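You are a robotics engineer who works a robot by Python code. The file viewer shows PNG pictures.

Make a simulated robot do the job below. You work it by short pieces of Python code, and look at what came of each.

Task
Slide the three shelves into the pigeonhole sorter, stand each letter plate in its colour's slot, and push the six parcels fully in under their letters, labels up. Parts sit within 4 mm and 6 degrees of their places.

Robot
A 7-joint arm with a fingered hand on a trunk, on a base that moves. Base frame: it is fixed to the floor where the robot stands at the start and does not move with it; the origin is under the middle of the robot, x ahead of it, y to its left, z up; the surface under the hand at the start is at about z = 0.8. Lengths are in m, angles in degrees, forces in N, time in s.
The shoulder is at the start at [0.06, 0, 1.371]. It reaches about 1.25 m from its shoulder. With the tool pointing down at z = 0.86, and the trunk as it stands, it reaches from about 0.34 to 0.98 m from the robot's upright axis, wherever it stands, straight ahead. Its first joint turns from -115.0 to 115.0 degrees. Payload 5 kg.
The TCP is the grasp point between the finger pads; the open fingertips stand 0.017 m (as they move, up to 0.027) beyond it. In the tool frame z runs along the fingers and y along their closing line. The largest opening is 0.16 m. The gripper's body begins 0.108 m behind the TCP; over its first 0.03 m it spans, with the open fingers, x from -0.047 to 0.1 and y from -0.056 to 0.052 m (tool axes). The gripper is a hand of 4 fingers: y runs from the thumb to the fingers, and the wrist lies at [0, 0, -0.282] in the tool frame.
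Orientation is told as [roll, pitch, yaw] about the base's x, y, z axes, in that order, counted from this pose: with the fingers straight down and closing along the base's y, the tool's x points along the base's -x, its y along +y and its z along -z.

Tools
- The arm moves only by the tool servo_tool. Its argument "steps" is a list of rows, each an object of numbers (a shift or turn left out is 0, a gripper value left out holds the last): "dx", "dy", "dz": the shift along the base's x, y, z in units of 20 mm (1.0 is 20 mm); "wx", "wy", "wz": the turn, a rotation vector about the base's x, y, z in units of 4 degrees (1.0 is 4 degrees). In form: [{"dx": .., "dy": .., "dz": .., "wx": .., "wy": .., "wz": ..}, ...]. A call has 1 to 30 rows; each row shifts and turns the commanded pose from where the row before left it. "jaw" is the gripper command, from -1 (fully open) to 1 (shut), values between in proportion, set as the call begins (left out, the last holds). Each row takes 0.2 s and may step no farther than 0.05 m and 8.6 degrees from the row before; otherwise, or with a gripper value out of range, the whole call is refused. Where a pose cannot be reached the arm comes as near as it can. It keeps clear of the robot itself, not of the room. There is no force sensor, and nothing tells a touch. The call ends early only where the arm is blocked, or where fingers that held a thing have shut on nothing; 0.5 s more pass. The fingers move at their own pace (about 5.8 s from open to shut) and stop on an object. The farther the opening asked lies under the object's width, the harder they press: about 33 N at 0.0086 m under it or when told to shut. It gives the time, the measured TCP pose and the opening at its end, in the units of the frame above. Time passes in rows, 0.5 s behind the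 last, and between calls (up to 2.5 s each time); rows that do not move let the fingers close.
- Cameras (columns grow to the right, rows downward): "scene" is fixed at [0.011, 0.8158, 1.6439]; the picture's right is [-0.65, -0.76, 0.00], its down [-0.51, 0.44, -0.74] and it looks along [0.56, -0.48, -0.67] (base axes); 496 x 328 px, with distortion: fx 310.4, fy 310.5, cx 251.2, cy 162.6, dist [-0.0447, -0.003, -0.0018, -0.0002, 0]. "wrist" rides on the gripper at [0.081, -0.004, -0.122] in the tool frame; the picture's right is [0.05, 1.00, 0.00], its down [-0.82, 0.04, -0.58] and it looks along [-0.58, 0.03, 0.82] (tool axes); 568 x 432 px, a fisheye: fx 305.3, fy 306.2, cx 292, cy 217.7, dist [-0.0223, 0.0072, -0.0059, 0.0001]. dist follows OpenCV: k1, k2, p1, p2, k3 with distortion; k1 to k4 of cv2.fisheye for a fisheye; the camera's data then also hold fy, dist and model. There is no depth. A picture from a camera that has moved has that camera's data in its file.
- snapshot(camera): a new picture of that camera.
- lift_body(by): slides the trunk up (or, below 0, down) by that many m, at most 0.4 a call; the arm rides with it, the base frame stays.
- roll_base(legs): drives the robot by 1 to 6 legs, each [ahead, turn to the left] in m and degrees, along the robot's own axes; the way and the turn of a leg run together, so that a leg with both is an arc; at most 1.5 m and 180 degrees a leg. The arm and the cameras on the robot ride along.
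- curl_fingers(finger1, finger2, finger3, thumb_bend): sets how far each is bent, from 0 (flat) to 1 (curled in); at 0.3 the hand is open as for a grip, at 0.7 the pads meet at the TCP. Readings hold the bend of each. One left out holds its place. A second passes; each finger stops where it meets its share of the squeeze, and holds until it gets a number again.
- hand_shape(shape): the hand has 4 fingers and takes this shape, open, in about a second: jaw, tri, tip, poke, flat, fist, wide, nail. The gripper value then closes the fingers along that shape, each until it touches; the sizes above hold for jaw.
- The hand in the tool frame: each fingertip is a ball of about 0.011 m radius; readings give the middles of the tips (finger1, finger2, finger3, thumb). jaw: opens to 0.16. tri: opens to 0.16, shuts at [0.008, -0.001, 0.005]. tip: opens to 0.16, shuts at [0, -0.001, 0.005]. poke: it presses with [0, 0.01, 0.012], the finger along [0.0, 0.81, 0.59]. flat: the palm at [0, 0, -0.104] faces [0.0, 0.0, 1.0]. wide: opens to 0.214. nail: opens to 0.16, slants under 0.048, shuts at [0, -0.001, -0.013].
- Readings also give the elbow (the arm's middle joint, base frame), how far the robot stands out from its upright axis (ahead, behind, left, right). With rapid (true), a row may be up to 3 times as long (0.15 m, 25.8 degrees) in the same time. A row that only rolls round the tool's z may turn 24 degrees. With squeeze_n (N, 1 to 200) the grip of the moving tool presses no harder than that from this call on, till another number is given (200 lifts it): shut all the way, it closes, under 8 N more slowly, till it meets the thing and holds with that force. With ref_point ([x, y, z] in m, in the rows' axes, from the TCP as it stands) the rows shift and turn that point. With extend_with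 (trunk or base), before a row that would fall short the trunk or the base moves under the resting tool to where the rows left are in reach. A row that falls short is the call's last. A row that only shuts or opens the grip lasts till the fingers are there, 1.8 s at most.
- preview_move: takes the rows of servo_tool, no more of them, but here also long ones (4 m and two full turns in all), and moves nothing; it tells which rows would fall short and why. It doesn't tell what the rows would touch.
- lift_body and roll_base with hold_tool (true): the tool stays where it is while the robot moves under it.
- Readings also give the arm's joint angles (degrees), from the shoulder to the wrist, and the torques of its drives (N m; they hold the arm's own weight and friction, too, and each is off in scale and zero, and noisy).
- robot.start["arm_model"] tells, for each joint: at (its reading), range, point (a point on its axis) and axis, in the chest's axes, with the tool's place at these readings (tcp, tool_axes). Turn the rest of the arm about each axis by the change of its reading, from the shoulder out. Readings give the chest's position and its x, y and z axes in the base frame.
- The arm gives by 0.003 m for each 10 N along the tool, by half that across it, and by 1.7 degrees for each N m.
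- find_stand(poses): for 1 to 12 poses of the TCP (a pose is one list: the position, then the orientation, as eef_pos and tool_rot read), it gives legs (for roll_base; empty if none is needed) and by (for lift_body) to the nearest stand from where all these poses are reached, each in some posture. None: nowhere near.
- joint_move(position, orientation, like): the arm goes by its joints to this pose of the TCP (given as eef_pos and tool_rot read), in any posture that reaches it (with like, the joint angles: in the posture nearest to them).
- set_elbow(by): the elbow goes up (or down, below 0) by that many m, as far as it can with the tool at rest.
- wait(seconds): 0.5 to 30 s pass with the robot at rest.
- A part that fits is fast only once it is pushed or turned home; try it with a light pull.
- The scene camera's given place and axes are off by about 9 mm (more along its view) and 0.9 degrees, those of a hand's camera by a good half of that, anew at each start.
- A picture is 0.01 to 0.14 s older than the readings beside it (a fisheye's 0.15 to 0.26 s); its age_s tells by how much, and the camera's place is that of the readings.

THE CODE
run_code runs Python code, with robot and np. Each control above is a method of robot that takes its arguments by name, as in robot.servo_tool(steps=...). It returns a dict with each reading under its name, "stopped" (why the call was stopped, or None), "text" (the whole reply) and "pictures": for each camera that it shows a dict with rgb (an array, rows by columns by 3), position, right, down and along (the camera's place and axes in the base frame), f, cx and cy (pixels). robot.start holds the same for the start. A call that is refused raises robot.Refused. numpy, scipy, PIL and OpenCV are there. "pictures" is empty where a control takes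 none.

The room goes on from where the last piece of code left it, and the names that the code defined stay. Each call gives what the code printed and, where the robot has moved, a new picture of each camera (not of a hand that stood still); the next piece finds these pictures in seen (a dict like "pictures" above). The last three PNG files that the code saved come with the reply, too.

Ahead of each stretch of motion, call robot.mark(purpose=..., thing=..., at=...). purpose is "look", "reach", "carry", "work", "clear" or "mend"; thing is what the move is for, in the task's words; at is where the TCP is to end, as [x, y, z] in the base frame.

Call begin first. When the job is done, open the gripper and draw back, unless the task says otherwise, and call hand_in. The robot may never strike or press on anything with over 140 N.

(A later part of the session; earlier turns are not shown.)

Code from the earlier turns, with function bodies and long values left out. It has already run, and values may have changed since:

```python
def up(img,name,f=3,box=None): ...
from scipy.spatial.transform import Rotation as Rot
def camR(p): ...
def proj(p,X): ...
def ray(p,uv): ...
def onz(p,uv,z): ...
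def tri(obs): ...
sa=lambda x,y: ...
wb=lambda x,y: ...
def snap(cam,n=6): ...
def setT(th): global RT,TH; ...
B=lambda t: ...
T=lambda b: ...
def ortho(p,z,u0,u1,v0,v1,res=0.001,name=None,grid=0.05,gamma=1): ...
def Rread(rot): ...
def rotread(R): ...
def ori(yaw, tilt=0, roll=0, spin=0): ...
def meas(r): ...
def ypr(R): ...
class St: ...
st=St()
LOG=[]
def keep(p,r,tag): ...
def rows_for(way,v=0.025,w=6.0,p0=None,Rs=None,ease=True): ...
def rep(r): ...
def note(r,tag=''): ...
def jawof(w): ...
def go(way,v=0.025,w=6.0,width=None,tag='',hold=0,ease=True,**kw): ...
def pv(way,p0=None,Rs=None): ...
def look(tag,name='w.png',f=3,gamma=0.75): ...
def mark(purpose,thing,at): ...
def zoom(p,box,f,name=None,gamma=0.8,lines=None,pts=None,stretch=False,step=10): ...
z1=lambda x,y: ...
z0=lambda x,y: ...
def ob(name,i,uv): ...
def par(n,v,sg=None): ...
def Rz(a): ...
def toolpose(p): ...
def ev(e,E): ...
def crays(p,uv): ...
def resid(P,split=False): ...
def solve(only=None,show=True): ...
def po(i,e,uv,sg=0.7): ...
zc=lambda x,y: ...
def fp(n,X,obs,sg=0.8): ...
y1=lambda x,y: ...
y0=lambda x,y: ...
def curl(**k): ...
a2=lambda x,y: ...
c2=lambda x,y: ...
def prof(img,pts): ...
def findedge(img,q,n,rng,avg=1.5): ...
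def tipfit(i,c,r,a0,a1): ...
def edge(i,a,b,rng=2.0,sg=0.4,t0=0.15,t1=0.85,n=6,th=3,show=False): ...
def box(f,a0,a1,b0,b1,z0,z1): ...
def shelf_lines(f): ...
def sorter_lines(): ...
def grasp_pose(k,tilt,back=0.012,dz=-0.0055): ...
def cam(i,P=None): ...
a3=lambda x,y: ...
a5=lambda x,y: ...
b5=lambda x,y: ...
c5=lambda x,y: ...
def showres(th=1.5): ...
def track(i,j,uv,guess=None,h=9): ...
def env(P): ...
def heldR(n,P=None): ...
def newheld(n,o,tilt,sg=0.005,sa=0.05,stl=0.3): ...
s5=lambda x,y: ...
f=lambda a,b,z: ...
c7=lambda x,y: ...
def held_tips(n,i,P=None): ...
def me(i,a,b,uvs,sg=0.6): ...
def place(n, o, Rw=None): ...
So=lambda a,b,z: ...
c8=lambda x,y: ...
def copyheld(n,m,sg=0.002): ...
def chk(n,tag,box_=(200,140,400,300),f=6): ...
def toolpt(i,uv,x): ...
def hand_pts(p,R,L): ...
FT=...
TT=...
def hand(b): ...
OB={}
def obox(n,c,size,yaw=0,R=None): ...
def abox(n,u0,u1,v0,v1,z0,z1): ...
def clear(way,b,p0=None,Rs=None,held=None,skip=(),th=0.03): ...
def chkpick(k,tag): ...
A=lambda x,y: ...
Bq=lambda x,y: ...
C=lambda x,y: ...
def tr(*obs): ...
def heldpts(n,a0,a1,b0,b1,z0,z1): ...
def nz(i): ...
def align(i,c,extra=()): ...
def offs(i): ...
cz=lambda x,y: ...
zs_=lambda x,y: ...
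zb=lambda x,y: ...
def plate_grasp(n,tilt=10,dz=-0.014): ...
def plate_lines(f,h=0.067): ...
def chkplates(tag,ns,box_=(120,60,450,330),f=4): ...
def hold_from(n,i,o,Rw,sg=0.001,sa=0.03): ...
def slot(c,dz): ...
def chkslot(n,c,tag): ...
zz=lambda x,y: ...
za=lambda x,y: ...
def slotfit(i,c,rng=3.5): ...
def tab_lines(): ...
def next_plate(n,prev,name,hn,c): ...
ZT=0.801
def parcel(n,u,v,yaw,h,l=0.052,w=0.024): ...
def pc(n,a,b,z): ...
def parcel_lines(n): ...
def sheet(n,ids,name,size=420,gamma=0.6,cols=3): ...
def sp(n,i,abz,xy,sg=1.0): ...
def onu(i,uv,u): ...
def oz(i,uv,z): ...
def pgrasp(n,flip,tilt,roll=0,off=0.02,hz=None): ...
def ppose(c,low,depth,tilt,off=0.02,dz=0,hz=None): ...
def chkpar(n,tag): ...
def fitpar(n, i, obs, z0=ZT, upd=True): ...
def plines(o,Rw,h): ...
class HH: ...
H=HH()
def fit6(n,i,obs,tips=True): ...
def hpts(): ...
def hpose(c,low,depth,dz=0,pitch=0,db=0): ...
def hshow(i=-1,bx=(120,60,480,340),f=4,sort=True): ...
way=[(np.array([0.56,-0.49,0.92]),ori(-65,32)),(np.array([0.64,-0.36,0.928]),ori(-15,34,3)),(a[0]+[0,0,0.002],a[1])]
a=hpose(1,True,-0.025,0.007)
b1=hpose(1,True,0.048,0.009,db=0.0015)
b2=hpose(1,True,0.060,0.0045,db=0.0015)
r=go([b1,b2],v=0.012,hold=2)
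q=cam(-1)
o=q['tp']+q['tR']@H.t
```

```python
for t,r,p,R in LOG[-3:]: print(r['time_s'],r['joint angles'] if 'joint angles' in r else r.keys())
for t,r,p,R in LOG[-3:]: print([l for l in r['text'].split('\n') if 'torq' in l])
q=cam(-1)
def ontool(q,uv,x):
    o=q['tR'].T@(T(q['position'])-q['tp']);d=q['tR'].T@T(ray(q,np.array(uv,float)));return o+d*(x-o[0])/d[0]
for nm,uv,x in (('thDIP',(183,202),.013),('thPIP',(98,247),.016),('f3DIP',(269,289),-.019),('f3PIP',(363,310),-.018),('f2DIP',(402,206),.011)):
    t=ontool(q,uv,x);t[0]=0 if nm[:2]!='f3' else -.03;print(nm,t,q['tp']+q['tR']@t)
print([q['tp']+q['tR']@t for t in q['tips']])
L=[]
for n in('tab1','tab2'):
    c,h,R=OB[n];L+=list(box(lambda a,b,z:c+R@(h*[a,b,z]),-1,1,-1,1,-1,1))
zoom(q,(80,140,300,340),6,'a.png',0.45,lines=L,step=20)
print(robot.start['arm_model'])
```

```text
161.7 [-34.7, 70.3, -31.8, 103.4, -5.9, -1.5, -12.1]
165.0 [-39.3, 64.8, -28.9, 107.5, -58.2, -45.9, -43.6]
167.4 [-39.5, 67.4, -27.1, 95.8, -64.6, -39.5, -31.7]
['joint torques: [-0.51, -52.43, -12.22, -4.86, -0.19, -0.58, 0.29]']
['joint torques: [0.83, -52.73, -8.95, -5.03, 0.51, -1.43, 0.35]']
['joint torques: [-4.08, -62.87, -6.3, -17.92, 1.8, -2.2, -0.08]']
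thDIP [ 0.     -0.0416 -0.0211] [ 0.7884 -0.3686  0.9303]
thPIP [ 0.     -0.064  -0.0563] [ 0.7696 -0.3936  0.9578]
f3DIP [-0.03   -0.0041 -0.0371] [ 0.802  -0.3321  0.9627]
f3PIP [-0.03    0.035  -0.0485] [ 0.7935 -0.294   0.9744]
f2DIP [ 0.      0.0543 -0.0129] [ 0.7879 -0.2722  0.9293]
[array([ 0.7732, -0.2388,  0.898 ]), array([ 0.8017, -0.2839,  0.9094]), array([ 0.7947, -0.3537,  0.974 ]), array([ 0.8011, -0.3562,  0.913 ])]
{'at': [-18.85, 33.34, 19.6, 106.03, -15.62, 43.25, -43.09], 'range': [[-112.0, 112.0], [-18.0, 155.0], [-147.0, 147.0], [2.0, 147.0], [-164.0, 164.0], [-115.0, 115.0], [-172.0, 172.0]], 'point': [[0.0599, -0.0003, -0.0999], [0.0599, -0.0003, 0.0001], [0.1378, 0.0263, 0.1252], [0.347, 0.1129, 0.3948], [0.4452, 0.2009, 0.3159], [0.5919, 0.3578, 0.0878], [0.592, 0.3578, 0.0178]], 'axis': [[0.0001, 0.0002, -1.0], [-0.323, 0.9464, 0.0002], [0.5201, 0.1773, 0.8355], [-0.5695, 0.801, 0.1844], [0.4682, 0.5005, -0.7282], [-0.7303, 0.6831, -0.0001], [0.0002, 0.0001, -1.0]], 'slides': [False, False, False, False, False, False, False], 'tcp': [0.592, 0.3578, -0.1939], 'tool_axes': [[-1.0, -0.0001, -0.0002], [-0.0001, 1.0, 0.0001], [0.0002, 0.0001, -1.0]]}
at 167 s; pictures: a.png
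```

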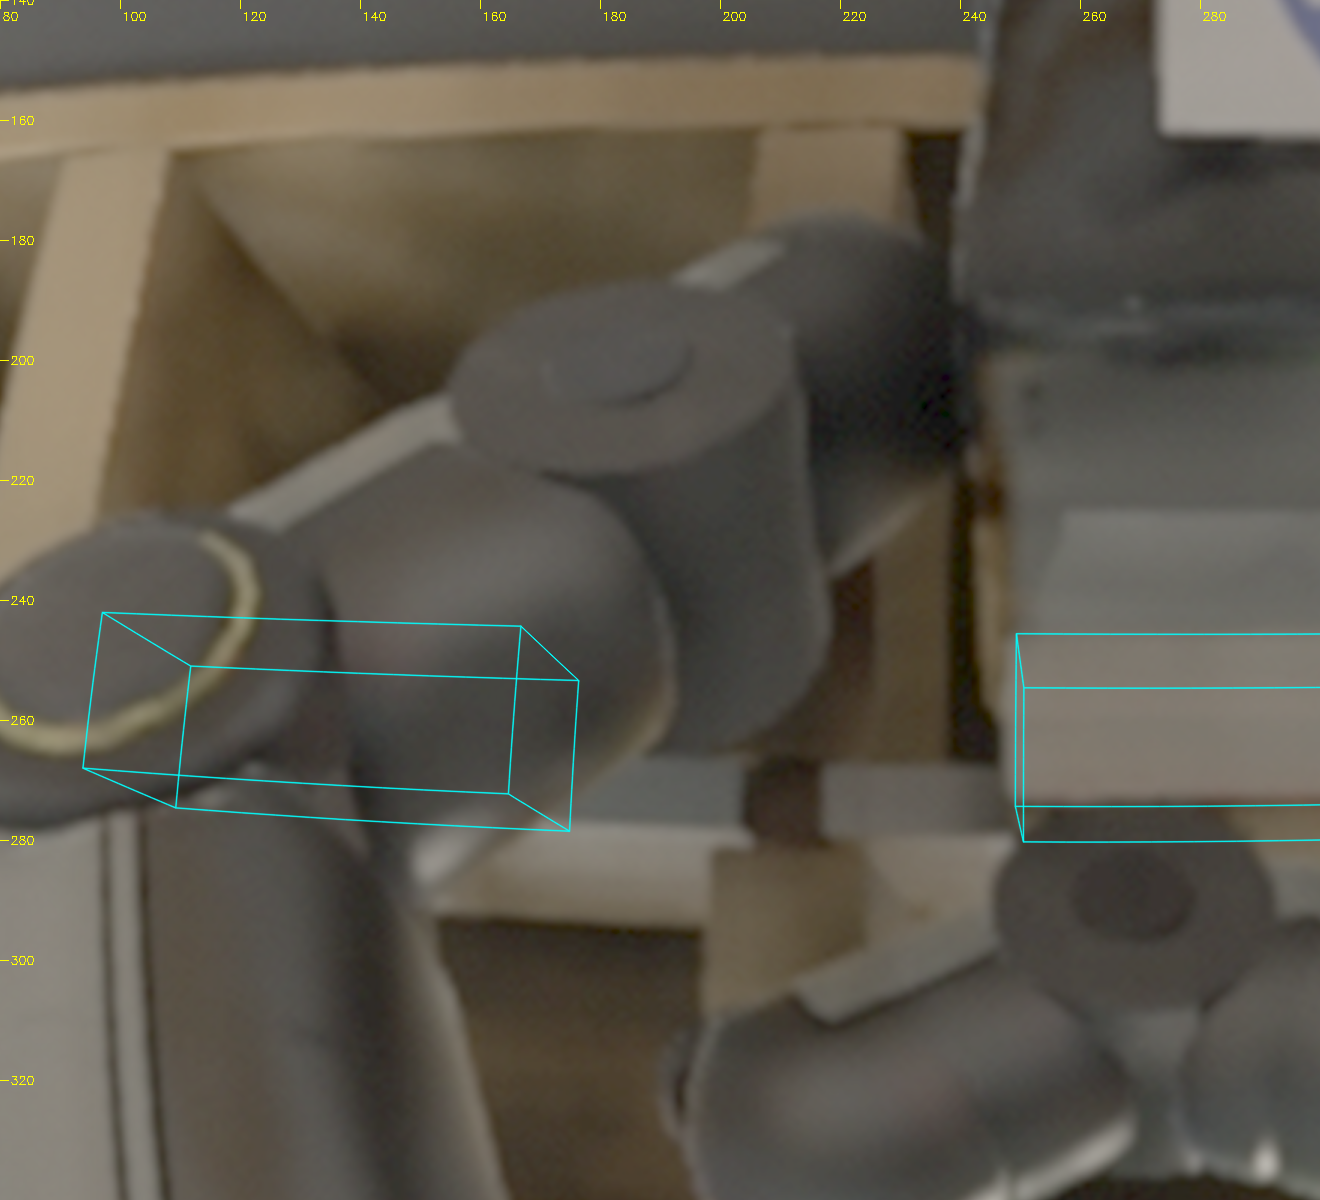

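```python
zoom(cam(46),(200,0,568,200),4,'a.png',0.6,step=20)
for uv,z in (((310,2),.803),((293,88),.803),((444,42),.803),((367,167),.801),((515,15),.801),((566,45),.801)): print(uv,oz(46,uv,z))
def tpose(u,v,yaw,dz):
    R=Rz(np.radians(yaw))@H.R.T;return np.array([u,v,ZT+dz])-R@H.t,R
for u,v,y in ((0.675,-0.275,0),(0.68,-0.275,0),(0.69,-0.275,0),(0.70,-0.275,0),(0.69,-0.27,10)):
    e=tpose(u,v,y,0.001);way=[hpose(1,True,-0.03,0.007),tpose(u+0.005,v-0.01,y,0.05),tpose(u,v,y,0.02),e]
    clear(way,[.32,.55,1,.6],p0=hpose(1,True,0.04,0.007)[0],held=hpts(),skip=('table','plinth','div2','div3','tab1','shelves'))
    clear([(e[0]+[-0.01,0,0.002],ori(y,31))],[.32,.53,1,.54],p0=e[0],Rs=e[1])
```

```text
(310, 2) [ 0.6739 -0.3109  0.803 ]
(293, 88) [ 0.7546 -0.3118  0.803 ]
(444, 42) [ 0.684  -0.2117  0.803 ]
(367, 167) [ 0.878  -0.2085  0.801 ]
(515, 15) [ 0.638  -0.1684  0.801 ]
(566, 45) [ 0.6359 -0.0994  0.801 ]
clear: rail0-th.3.0 -2@100%, rack-th.3.0 9@100%, prack-f1.3.0 12@100%, tab2-th.2.0 15@0%, board-f1.3.0 15@6%, C1-held 22@87%, top-f3.2.0 25@0%, red1-f1.0.8 27@100%
clear: rail0-th.3.0 -2@0%, table-f1.3.0 5@100%, rack-th.3.0 10@0%, prack-f1.3.0 12@100%, red1-f1.0.8 26@100%, C1-th.2.2 27@100%
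clear: rail0-th.3.0 -2@100%, rack-th.3.0 9@100%, prack-f1.3.0 12@100%, tab2-th.2.0 15@0%, board-f1.3.0 15@6%, top-f3.2.0 25@0%, C1-held 26@87%
clear: rail0-th.3.0 -2@0%, table-f1.3.0 5@100%, rack-th.3.0 10@0%, prack-f1.3.0 12@100%
clear: rail0-th.3.0 -2@100%, rack-th.3.0 9@100%, prack-f1.3.0 12@100%, tab2-th.2.0 15@0%, board-f1.3.0 15@6%, top-f3.2.0 25@0%
clear: rail0-th.3.0 -2@0%, table-f1.3.0 5@100%, rack-th.3.0 10@0%, prack-f1.3.0 12@100%, board-f2.3.0 25@0%, prop-f2.3.0 30@0%
clear: rail0-th.3.0 -2@100%, rack-th.3.0 9@100%, prack-f1.2.8 15@100%, tab2-th.2.0 15@0%, board-f1.3.0 15@6%, top-f3.2.0 25@0%, prop-f2.3.0 27@100%
clear: rail0-th.3.0 -2@0%, table-f1.3.0 5@100%, rack-th.3.0 10@0%, prack-f1.2.8 12@100%, board-f2.3.0 18@0%, prop-f2.3.0 26@0%
clear: rail0-th.3.0 -0@100%, rack-th.3.0 9@100%, tab2-th.2.0 15@0%, board-f1.3.0 15@6%, prack-f1.3.0 17@100%, prop-held 22@100%, top-f3.2.0 25@0%
clear: rail0-th.3.0 -2@0%, table-f1.3.0 5@100%, rack-th.3.0 10@0%, prack-f1.3.0 16@100%, red1-f1.1.0 29@100%, board-f2.3.0 30@0%
at 167 s; pictures: a.png
```

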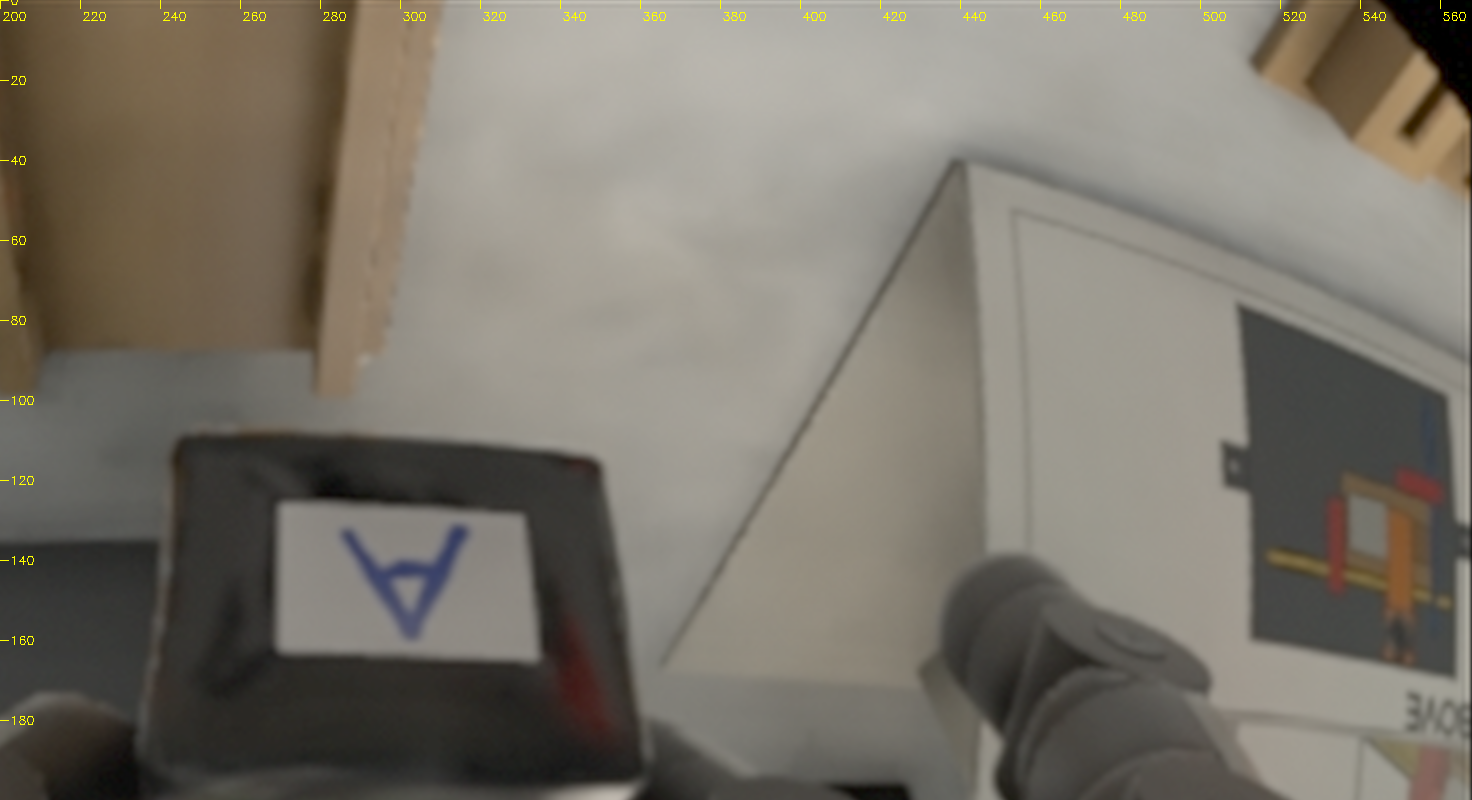

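```python
import io,contextlib
def q_(f,*a,**k):
    with contextlib.redirect_stdout(io.StringIO()): return f(*a,**k)
res=[]
for u in (0.645,0.65,0.655,0.66,0.67):
  for v in (-0.28,-0.275,-0.27,-0.265):
    for y in (0,6,12):
      e=tpose(u,v,y,0.001)
      c1=q_(clear,[e],[.32,.55,1,.6],p0=e[0]+[0,0,0.03],Rs=e[1],held=hpts(),skip=('table',))
      c2=q_(clear,[(e[0]+[-0.01,0,0.003],ori(y,31))],[.32,.53,1,.54],p0=e[0],Rs=e[1],skip=('table',))
      res.append((round(min(c1,c2),4),u,v,y))
print(sorted(res)[::-1][:10])
```

```text
[(np.float64(0.006), 0.655, -0.27, 0), (np.float64(0.0048), 0.655, -0.275, 0), (np.float64(0.0035), 0.65, -0.265, 6), (np.float64(0.0032), 0.65, -0.27, 0), (np.float64(0.0022), 0.655, -0.28, 0), (np.float64(0.0021), 0.66, -0.27, 0), (np.float64(0.0021), 0.66, -0.275, 0), (np.float64(0.002), 0.655, -0.265, 6), (np.float64(0.002), 0.65, -0.27, 6), (np.float64(0.0019), 0.655, -0.27, 6)]
at 167 s; pictures: none, as the robot has not moved
```

```python
def cl1(p,R,b,held=None,skip=()):
    S,N=hand(b)
    if held is not None: S=np.r_[S,np.c_[held,np.zeros(len(held))]];N=N+['held']*len(held)
    X=p+S[:,:3]@R.T;best=(9,'')
    for n,(c,h,Ro) in OB.items():
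        if n in skip: continue
        q=np.abs((X-c)@Ro)-h;d=np.linalg.norm(np.maximum(q,0),axis=-1)+np.minimum(q.max(-1),0)-S[:,3]
        j=d.argmin()
        if d[j]<best[0]: best=(round(float(d[j]),4),n+'-'+N[j])
    return best
res=[]
for u in np.arange(0.56,0.76,0.01):
  for v in np.arange(-0.43,-0.22,0.01):
    for y in (-40,-30,-20,-10,0,10,20,30):
      e=tpose(u,v,y,0.001)
      c=min(cl1(*e,[.32,.53,1,.55],hpts(),('table',)),cl1(e[0]+Rz(np.radians(y))@[-0.01,0,0.003],ori(y,31),[.32,.53,1,.55],None,('table',)))
      res.append((c,round(u,3),round(v,3),y))
for x in sorted(res)[::-1][:20]: print(x)
```

```text
((0.0072, 'prack-f1.2.2'), np.float64(0.67), np.float64(-0.25), -30)
((0.007, 'board-held'), np.float64(0.67), np.float64(-0.24), -30)
((0.0055, 'prack-f1.2.2'), np.float64(0.65), np.float64(-0.23), -40)
((0.0055, 'prack-f1.2.2'), np.float64(0.65), np.float64(-0.24), -40)
((0.0055, 'prack-f1.2.2'), np.float64(0.65), np.float64(-0.25), -40)
((0.0055, 'board-f1.3.0'), np.float64(0.66), np.float64(-0.23), -40)
((0.0055, 'board-f1.3.0'), np.float64(0.66), np.float64(-0.24), -40)
((0.0055, 'board-f1.3.0'), np.float64(0.66), np.float64(-0.25), -40)
((0.0047, 'board-f2.3.0'), np.float64(0.69), np.float64(-0.26), -20)
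((0.0046, 'board-f2.3.0'), np.float64(0.69), np.float64(-0.25), -20)
((0.0038, 'C1-held'), np.float64(0.62), np.float64(-0.23), 20)
((0.0032, 'C1-held'), np.float64(0.65), np.float64(-0.27), 0)
((0.0031, 'board-f2.3.0'), np.float64(0.7), np.float64(-0.26), -10)
((0.0027, 'board-f2.3.0'), np.float64(0.7), np.float64(-0.25), -10)
((0.0025, 'board-f1.3.0'), np.float64(0.68), np.float64(-0.24), -30)
((0.0025, 'board-f1.3.0'), np.float64(0.68), np.float64(-0.25), -30)
((0.0024, 'rack-held'), np.float64(0.68), np.float64(-0.26), -30)
((0.0024, 'rack-held'), np.float64(0.67), np.float64(-0.26), -30)
((0.0021, 'rail0-th.3.0'), np.float64(0.66), np.float64(-0.28), 0)
((0.0019, 'rail0-th.3.0'), np.float64(0.66), np.float64(-0.27), 0)
at 167 s; pictures: none, as the robot has not moved
```

```python
R=Rz(np.radians(-1.5))@st.R
r=go([(st.p+[0.0005,0.004,-0.004],R)],v=0.003,hold=2);print(r['fingertips'],r['bend'],r['joint torques'])
look('A1 part in',None);hshow()
q=cam(-1);o=q['tp']+q['tR']@H.t;print(o,np.degrees(Rot.from_matrix(q['tR']@H.R).as_euler('ZYX')))
print([q['tp']+q['tR']@t for t in q['tips']])
```

```text
t 168.6 stop None | p [ 0.7983 -0.3236  0.9132] ypr [ 2.  34.9  3.6] | err mm [-3.8 -3.8  0. ] deg [ 0.   0.1 -0.4] | w 0.1076 q [-39.8, 67.4, -26.9, 96.2, -63.0, -39.0, -31.9]
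[[0.0296, 0.0865, 0.0072], [0.0001, 0.0395, 0.0089], [-0.0302, -0.0245, -0.0522], [-0.0004, -0.0326, 0.0013]] [0.32, 0.55, 1.0, 0.58] [-4.02, -53.21, -2.75, -11.79, 0.63, -1.99, 0.11]
pic 48 A1 part in
[ 0.8192 -0.3192  0.881 ] [-1.9087  0.084   0.0874]
[array([ 0.7749, -0.2359,  0.896 ]), array([ 0.8018, -0.2828,  0.9084]), array([ 0.7941, -0.3513,  0.9717]), array([ 0.8004, -0.3553,  0.9103])]
at 169 s; pictures: scene, wrist, a.png, b.png
```

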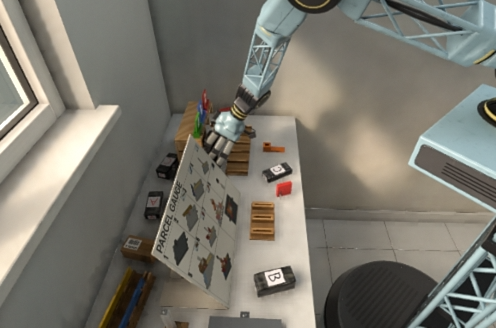

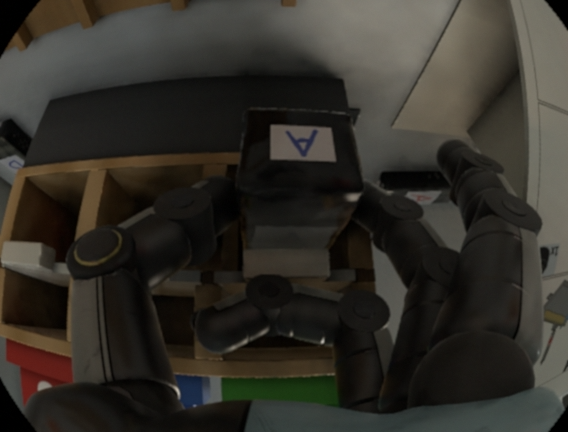

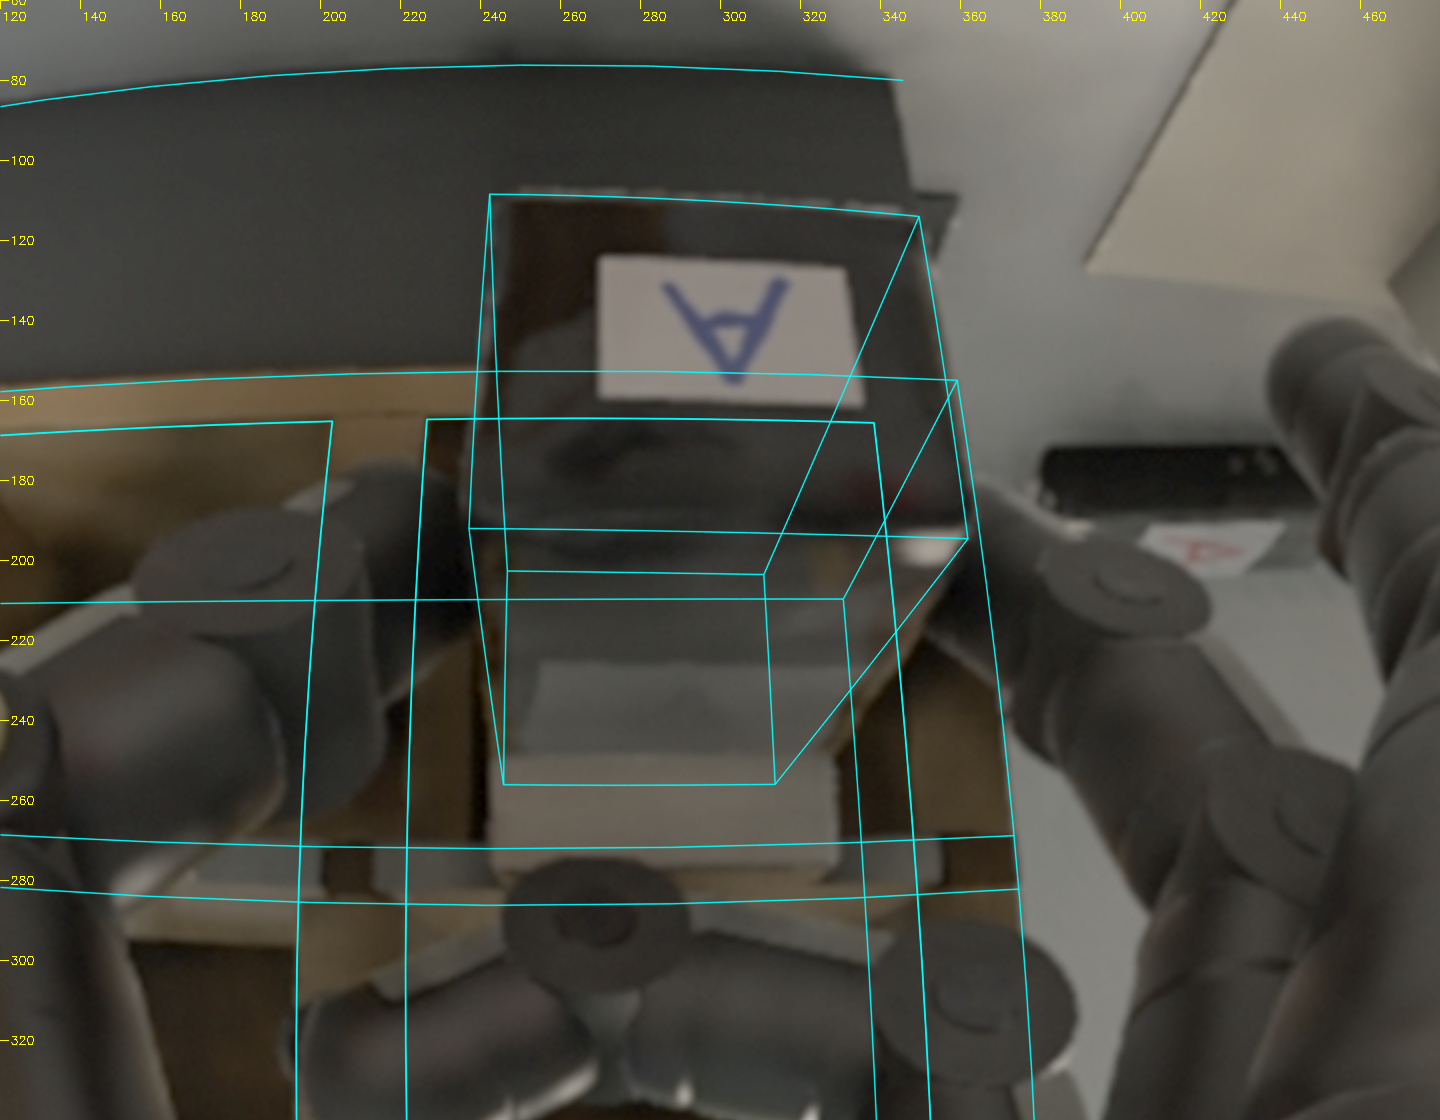

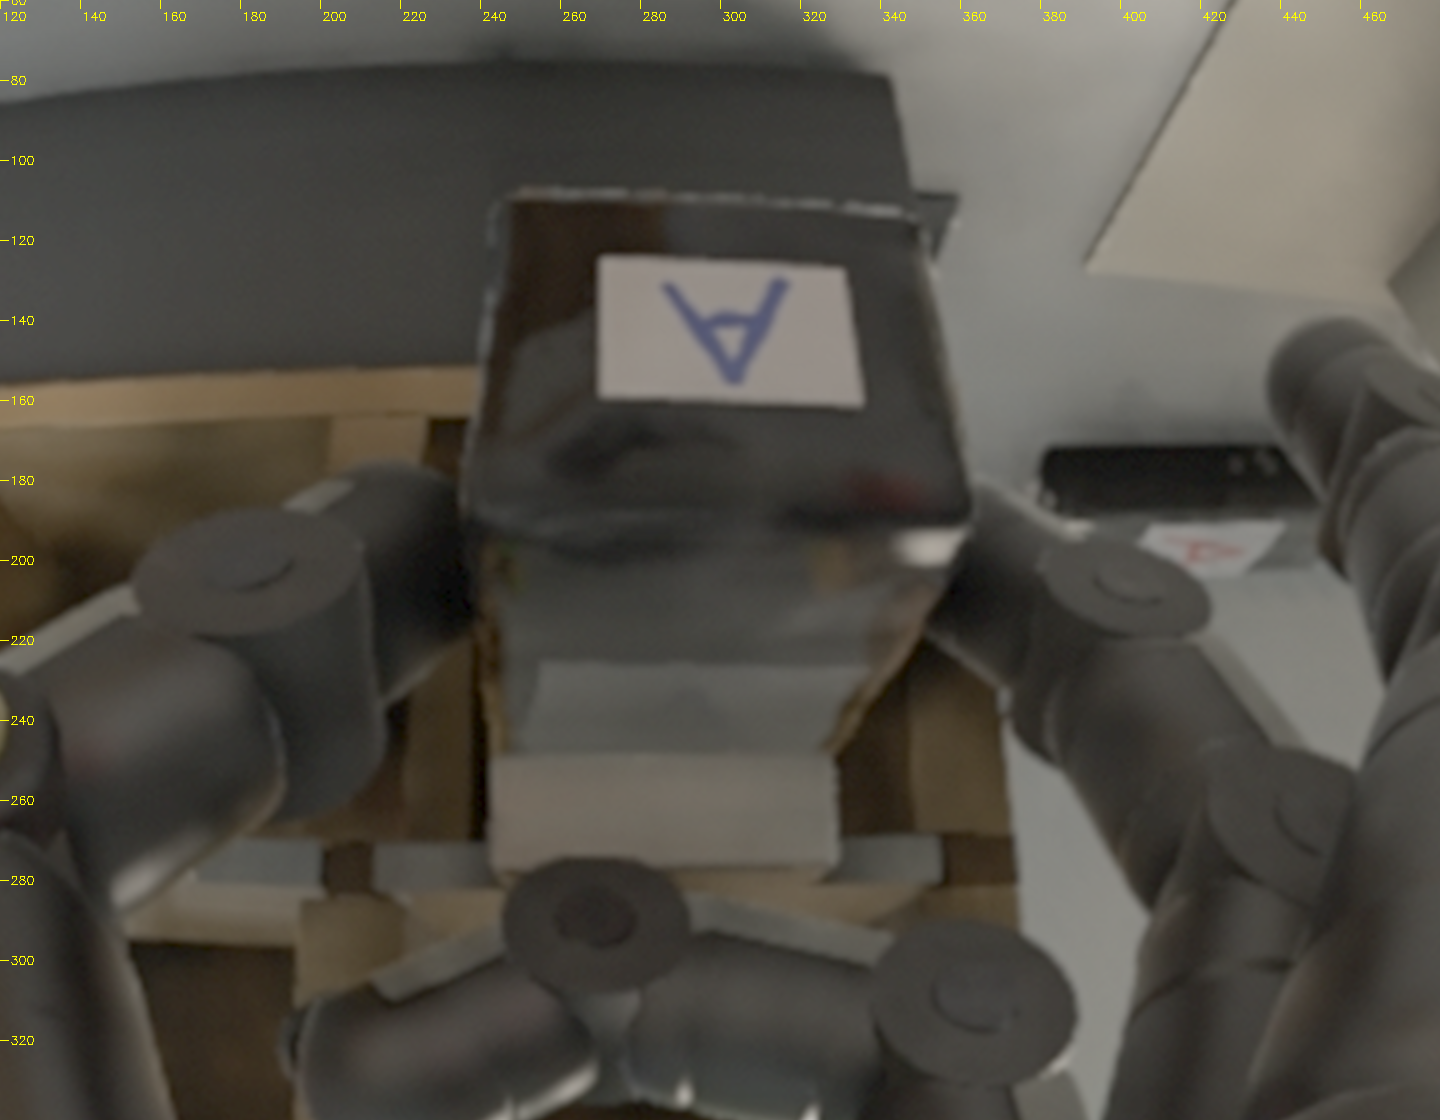

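```python
r=go([(st.p+[0.0035,0.0,0.0015],None)],v=0.003,hold=2);print(r['fingertips'],r['bend'],r['joint torques'])
look('A1 part in',None);hshow()
q=cam(-1);o=q['tp']+q['tR']@H.t;print(o,np.degrees(Rot.from_matrix(q['tR']@H.R).as_euler('ZYX')))
print([q['tp']+q['tR']@t for t in q['tips']])
```

```text
t 169.6 stop None | p [ 0.7987 -0.3234  0.9131] ypr [ 1.4 34.8  3.3] | err mm [-6.9 -3.7 -1.6] deg [-0.3  0.2 -1. ] | w 0.1076 q [-40.1, 67.4, -26.9, 96.2, -62.9, -38.3, -31.6]
[[0.0296, 0.0865, 0.0072], [0.0005, 0.0406, 0.0076], [-0.0299, -0.0247, -0.0521], [-0.0004, -0.0326, 0.0013]] [0.32, 0.55, 1.0, 0.57] [-6.24, -63.21, -3.39, -19.94, 1.68, -3.22, 0.13]
pic 49 A1 part in
[ 0.8201 -0.3195  0.8817] [-2.4358  0.2636 -0.2653]
[array([ 0.7766, -0.2357,  0.8963]), array([ 0.802 , -0.2818,  0.9098]), array([ 0.7948, -0.3511,  0.9723]), array([ 0.801 , -0.3553,  0.9113])]
at 170 s; pictures: scene, wrist, a.png, b.png
```

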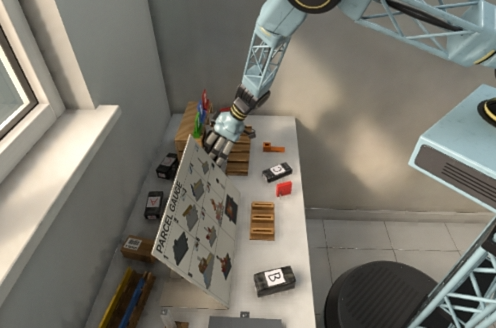

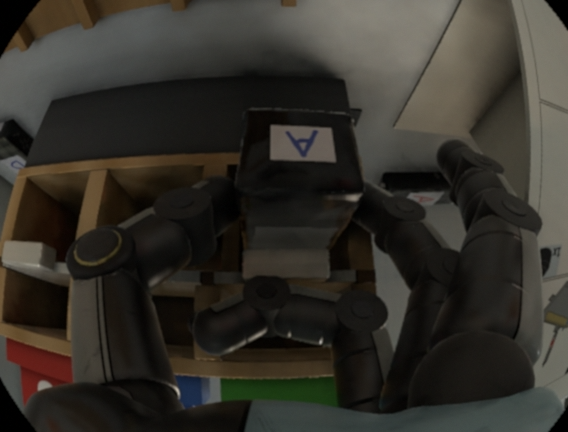

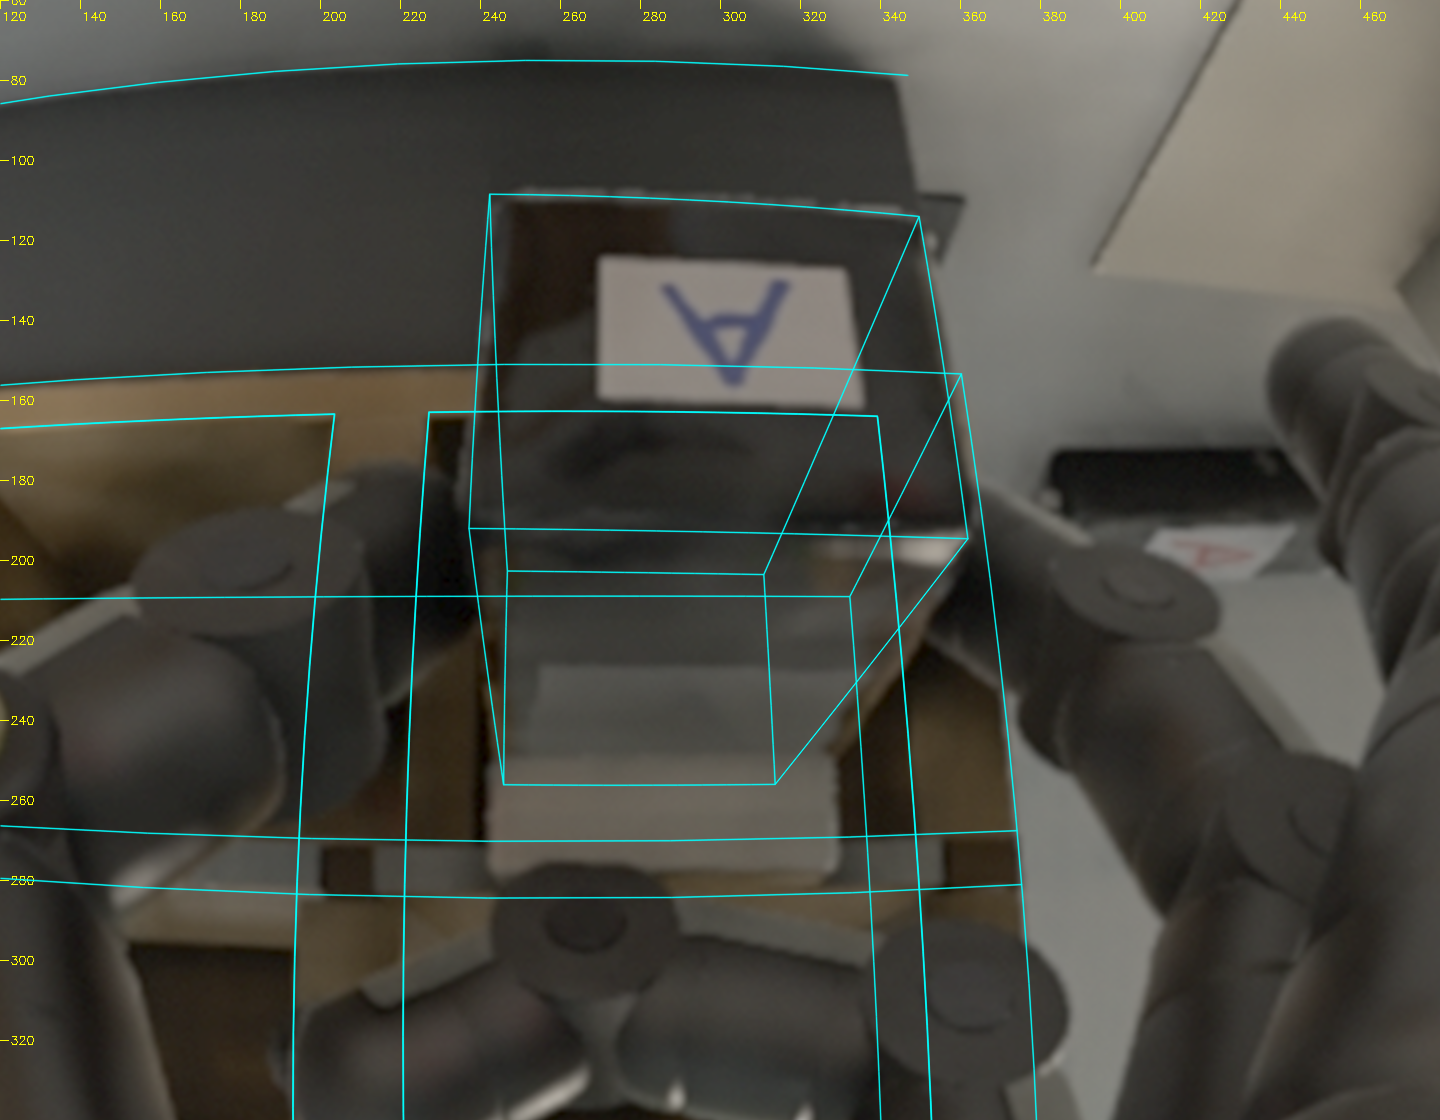

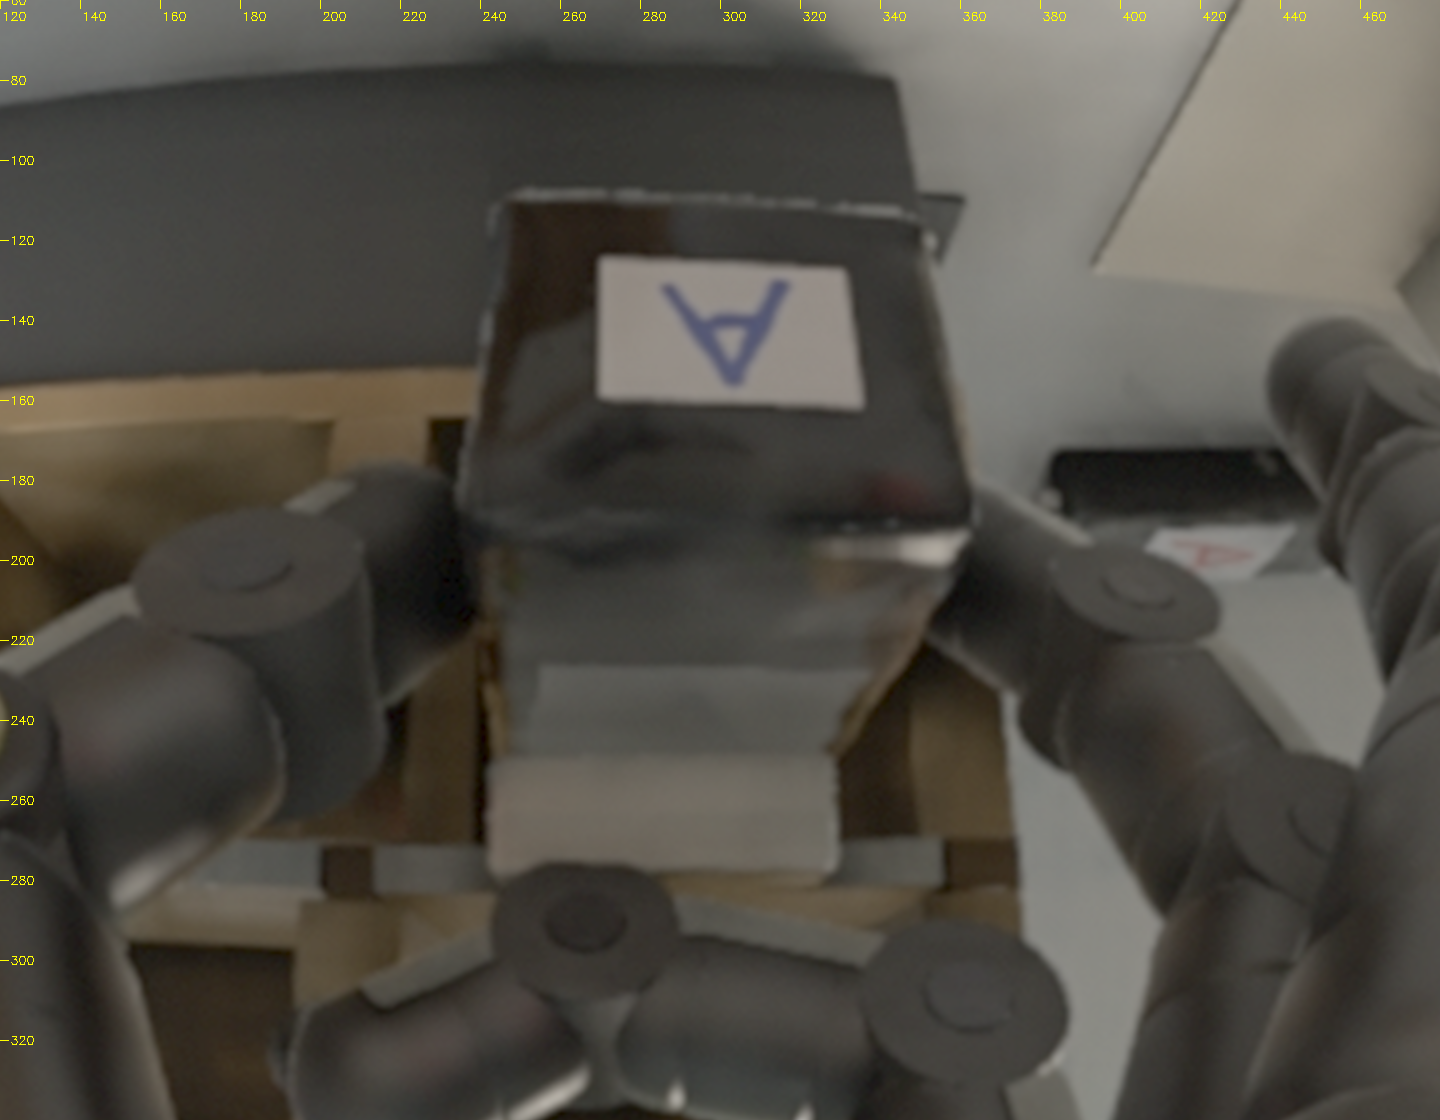

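```python
mark('clear','tall parcel A',st.p+[-0.055,0,0])
r=go([(st.p+[-0.0045,-0.0025,0.0005],None)],v=0.004)
curl(finger2=0.515,thumb_bend=0.565)
look('A1 released',None);hshow()
```

```text
t 170.7 stop None | p [ 0.7994 -0.324   0.9127] ypr [ 1.5 34.9  3.4] | err mm [-1.7 -1.7 -2.5] deg [-0.2  0.1 -0.9] | w 0.1071 q [-39.9, 67.4, -26.9, 96.3, -62.6, -38.7, -32.1]
t 172.1 stop None | p [ 0.7981 -0.3232  0.9129] ypr [ 1.6 34.9  3.5] | err mm [-3.  -0.9 -2.3] deg [-0.   0.1 -0.9] | w 0.1092 q [-39.9, 67.3, -26.8, 96.4, -62.7, -38.7, -32.0]
  tips [[0.0296, 0.0865, 0.0072], [0.0003, 0.0469, 0.0075], [-0.0298, -0.0254, -0.0517], [0.0001, -0.0336, 0.0016]] bend [0.32, 0.51, 1.0, 0.57]
pic 50 A1 released
at 172 s; pictures: scene, wrist, a.png, b.png
```

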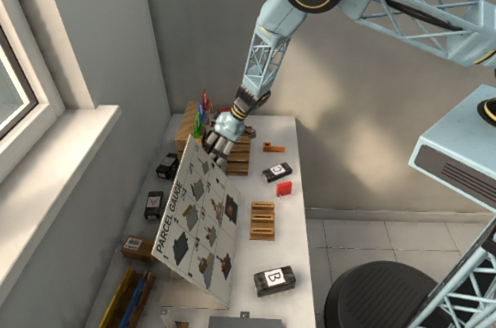

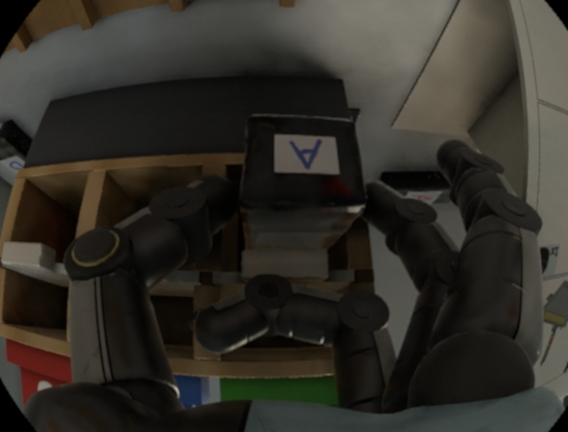

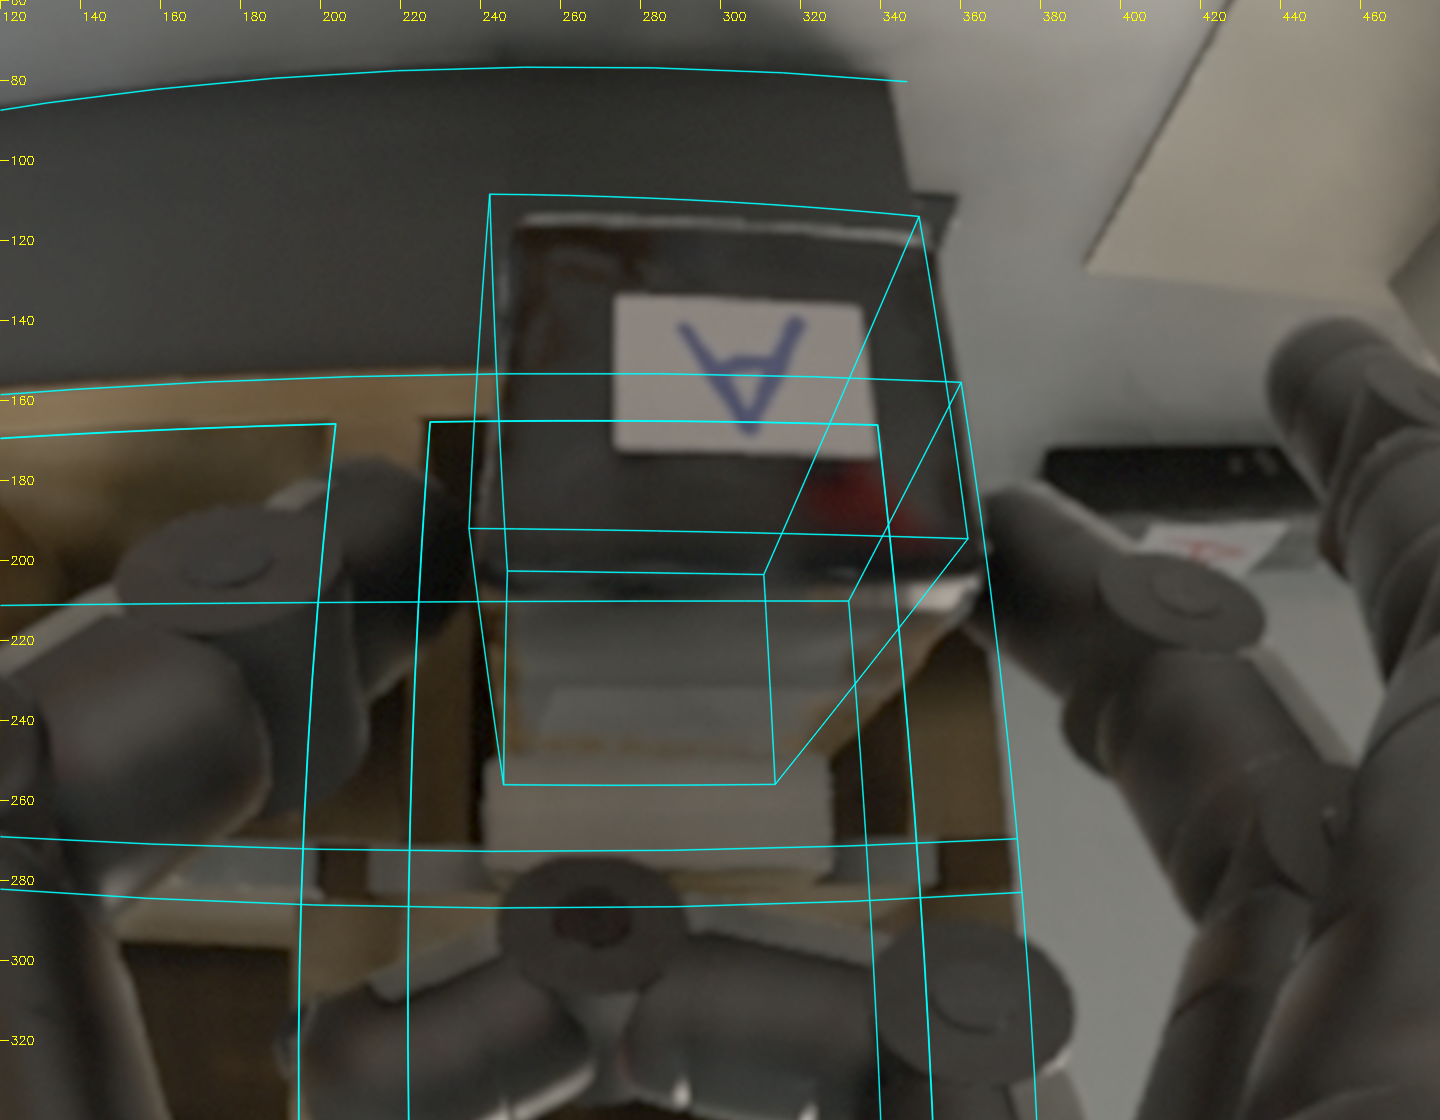

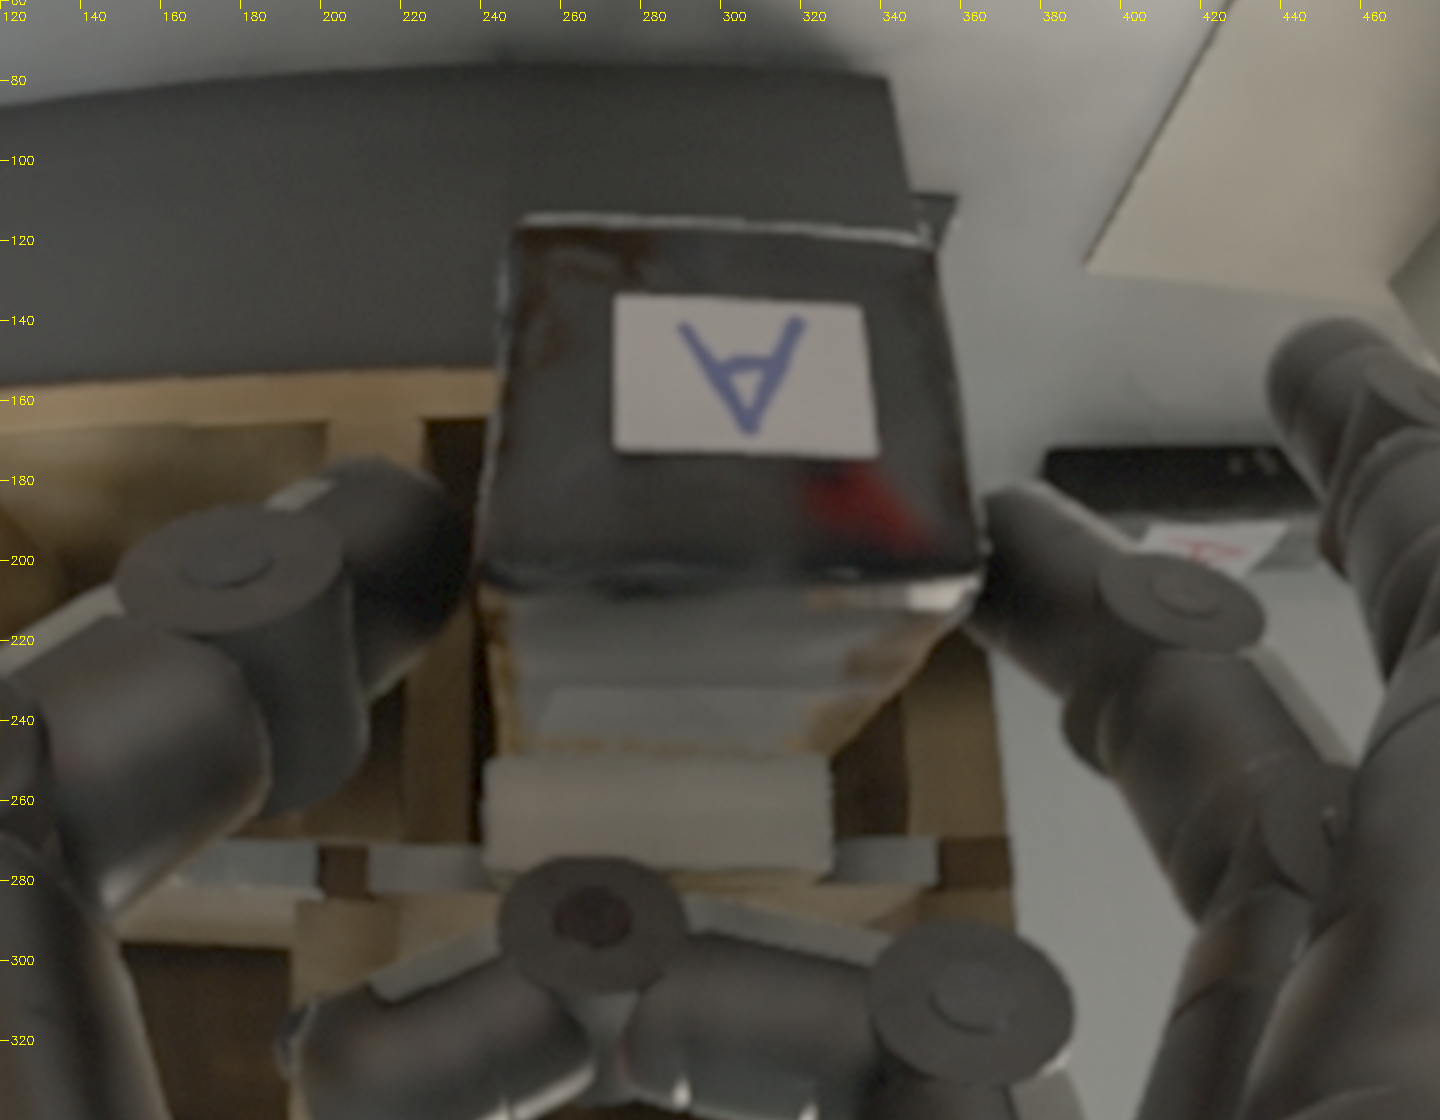

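```python
def pushpose(u,v,z,tilt=35,yaw=0):
    R=ori(yaw,tilt);return np.array([u,v,z])-R@[0,0,0.005],R
e=pushpose(0.744,-0.318,0.8804+0.026)
r=go([(st.p+[-0.012,0,0.002],None),(np.array([0.752,-0.3205,0.916]),None),e],v=0.014)
curl(finger2=0.67,thumb_bend=0.68)
look('behind A1',None);zoom(cam(-1),(120,60,480,340),4,'a.png',0.55,lines=sorter_lines(),step=20)
```

```text
t 173.8 stop None | p [ 0.74   -0.3199  0.9078] ypr [-0.  35.2  0.4] | err mm [-1.1 -1.9 -2.7] deg [ 0.4 -0.2 -0. ] | w 0.1161 q [-42.6, 66.2, -29.0, 106.1, -50.5, -41.7, -44.3]
t 175.0 stop None | p [ 0.7411 -0.3199  0.9067] ypr [ 0.  35.2  0.3] | err mm [-0.  -1.9 -3.8] deg [ 0.3 -0.2  0. ] | w 0.0933 q [-42.6, 66.3, -28.9, 106.1, -50.5, -41.6, -44.3]
  tips [[0.0296, 0.0865, 0.0072], [0.0003, 0.0168, 0.007], [-0.0299, -0.0252, -0.0532], [0.0, -0.0168, 0.0038]] bend [0.32, 0.66, 1.0, 0.68]
pic 51 behind A1
at 175 s; pictures: scene, wrist, a.png
```

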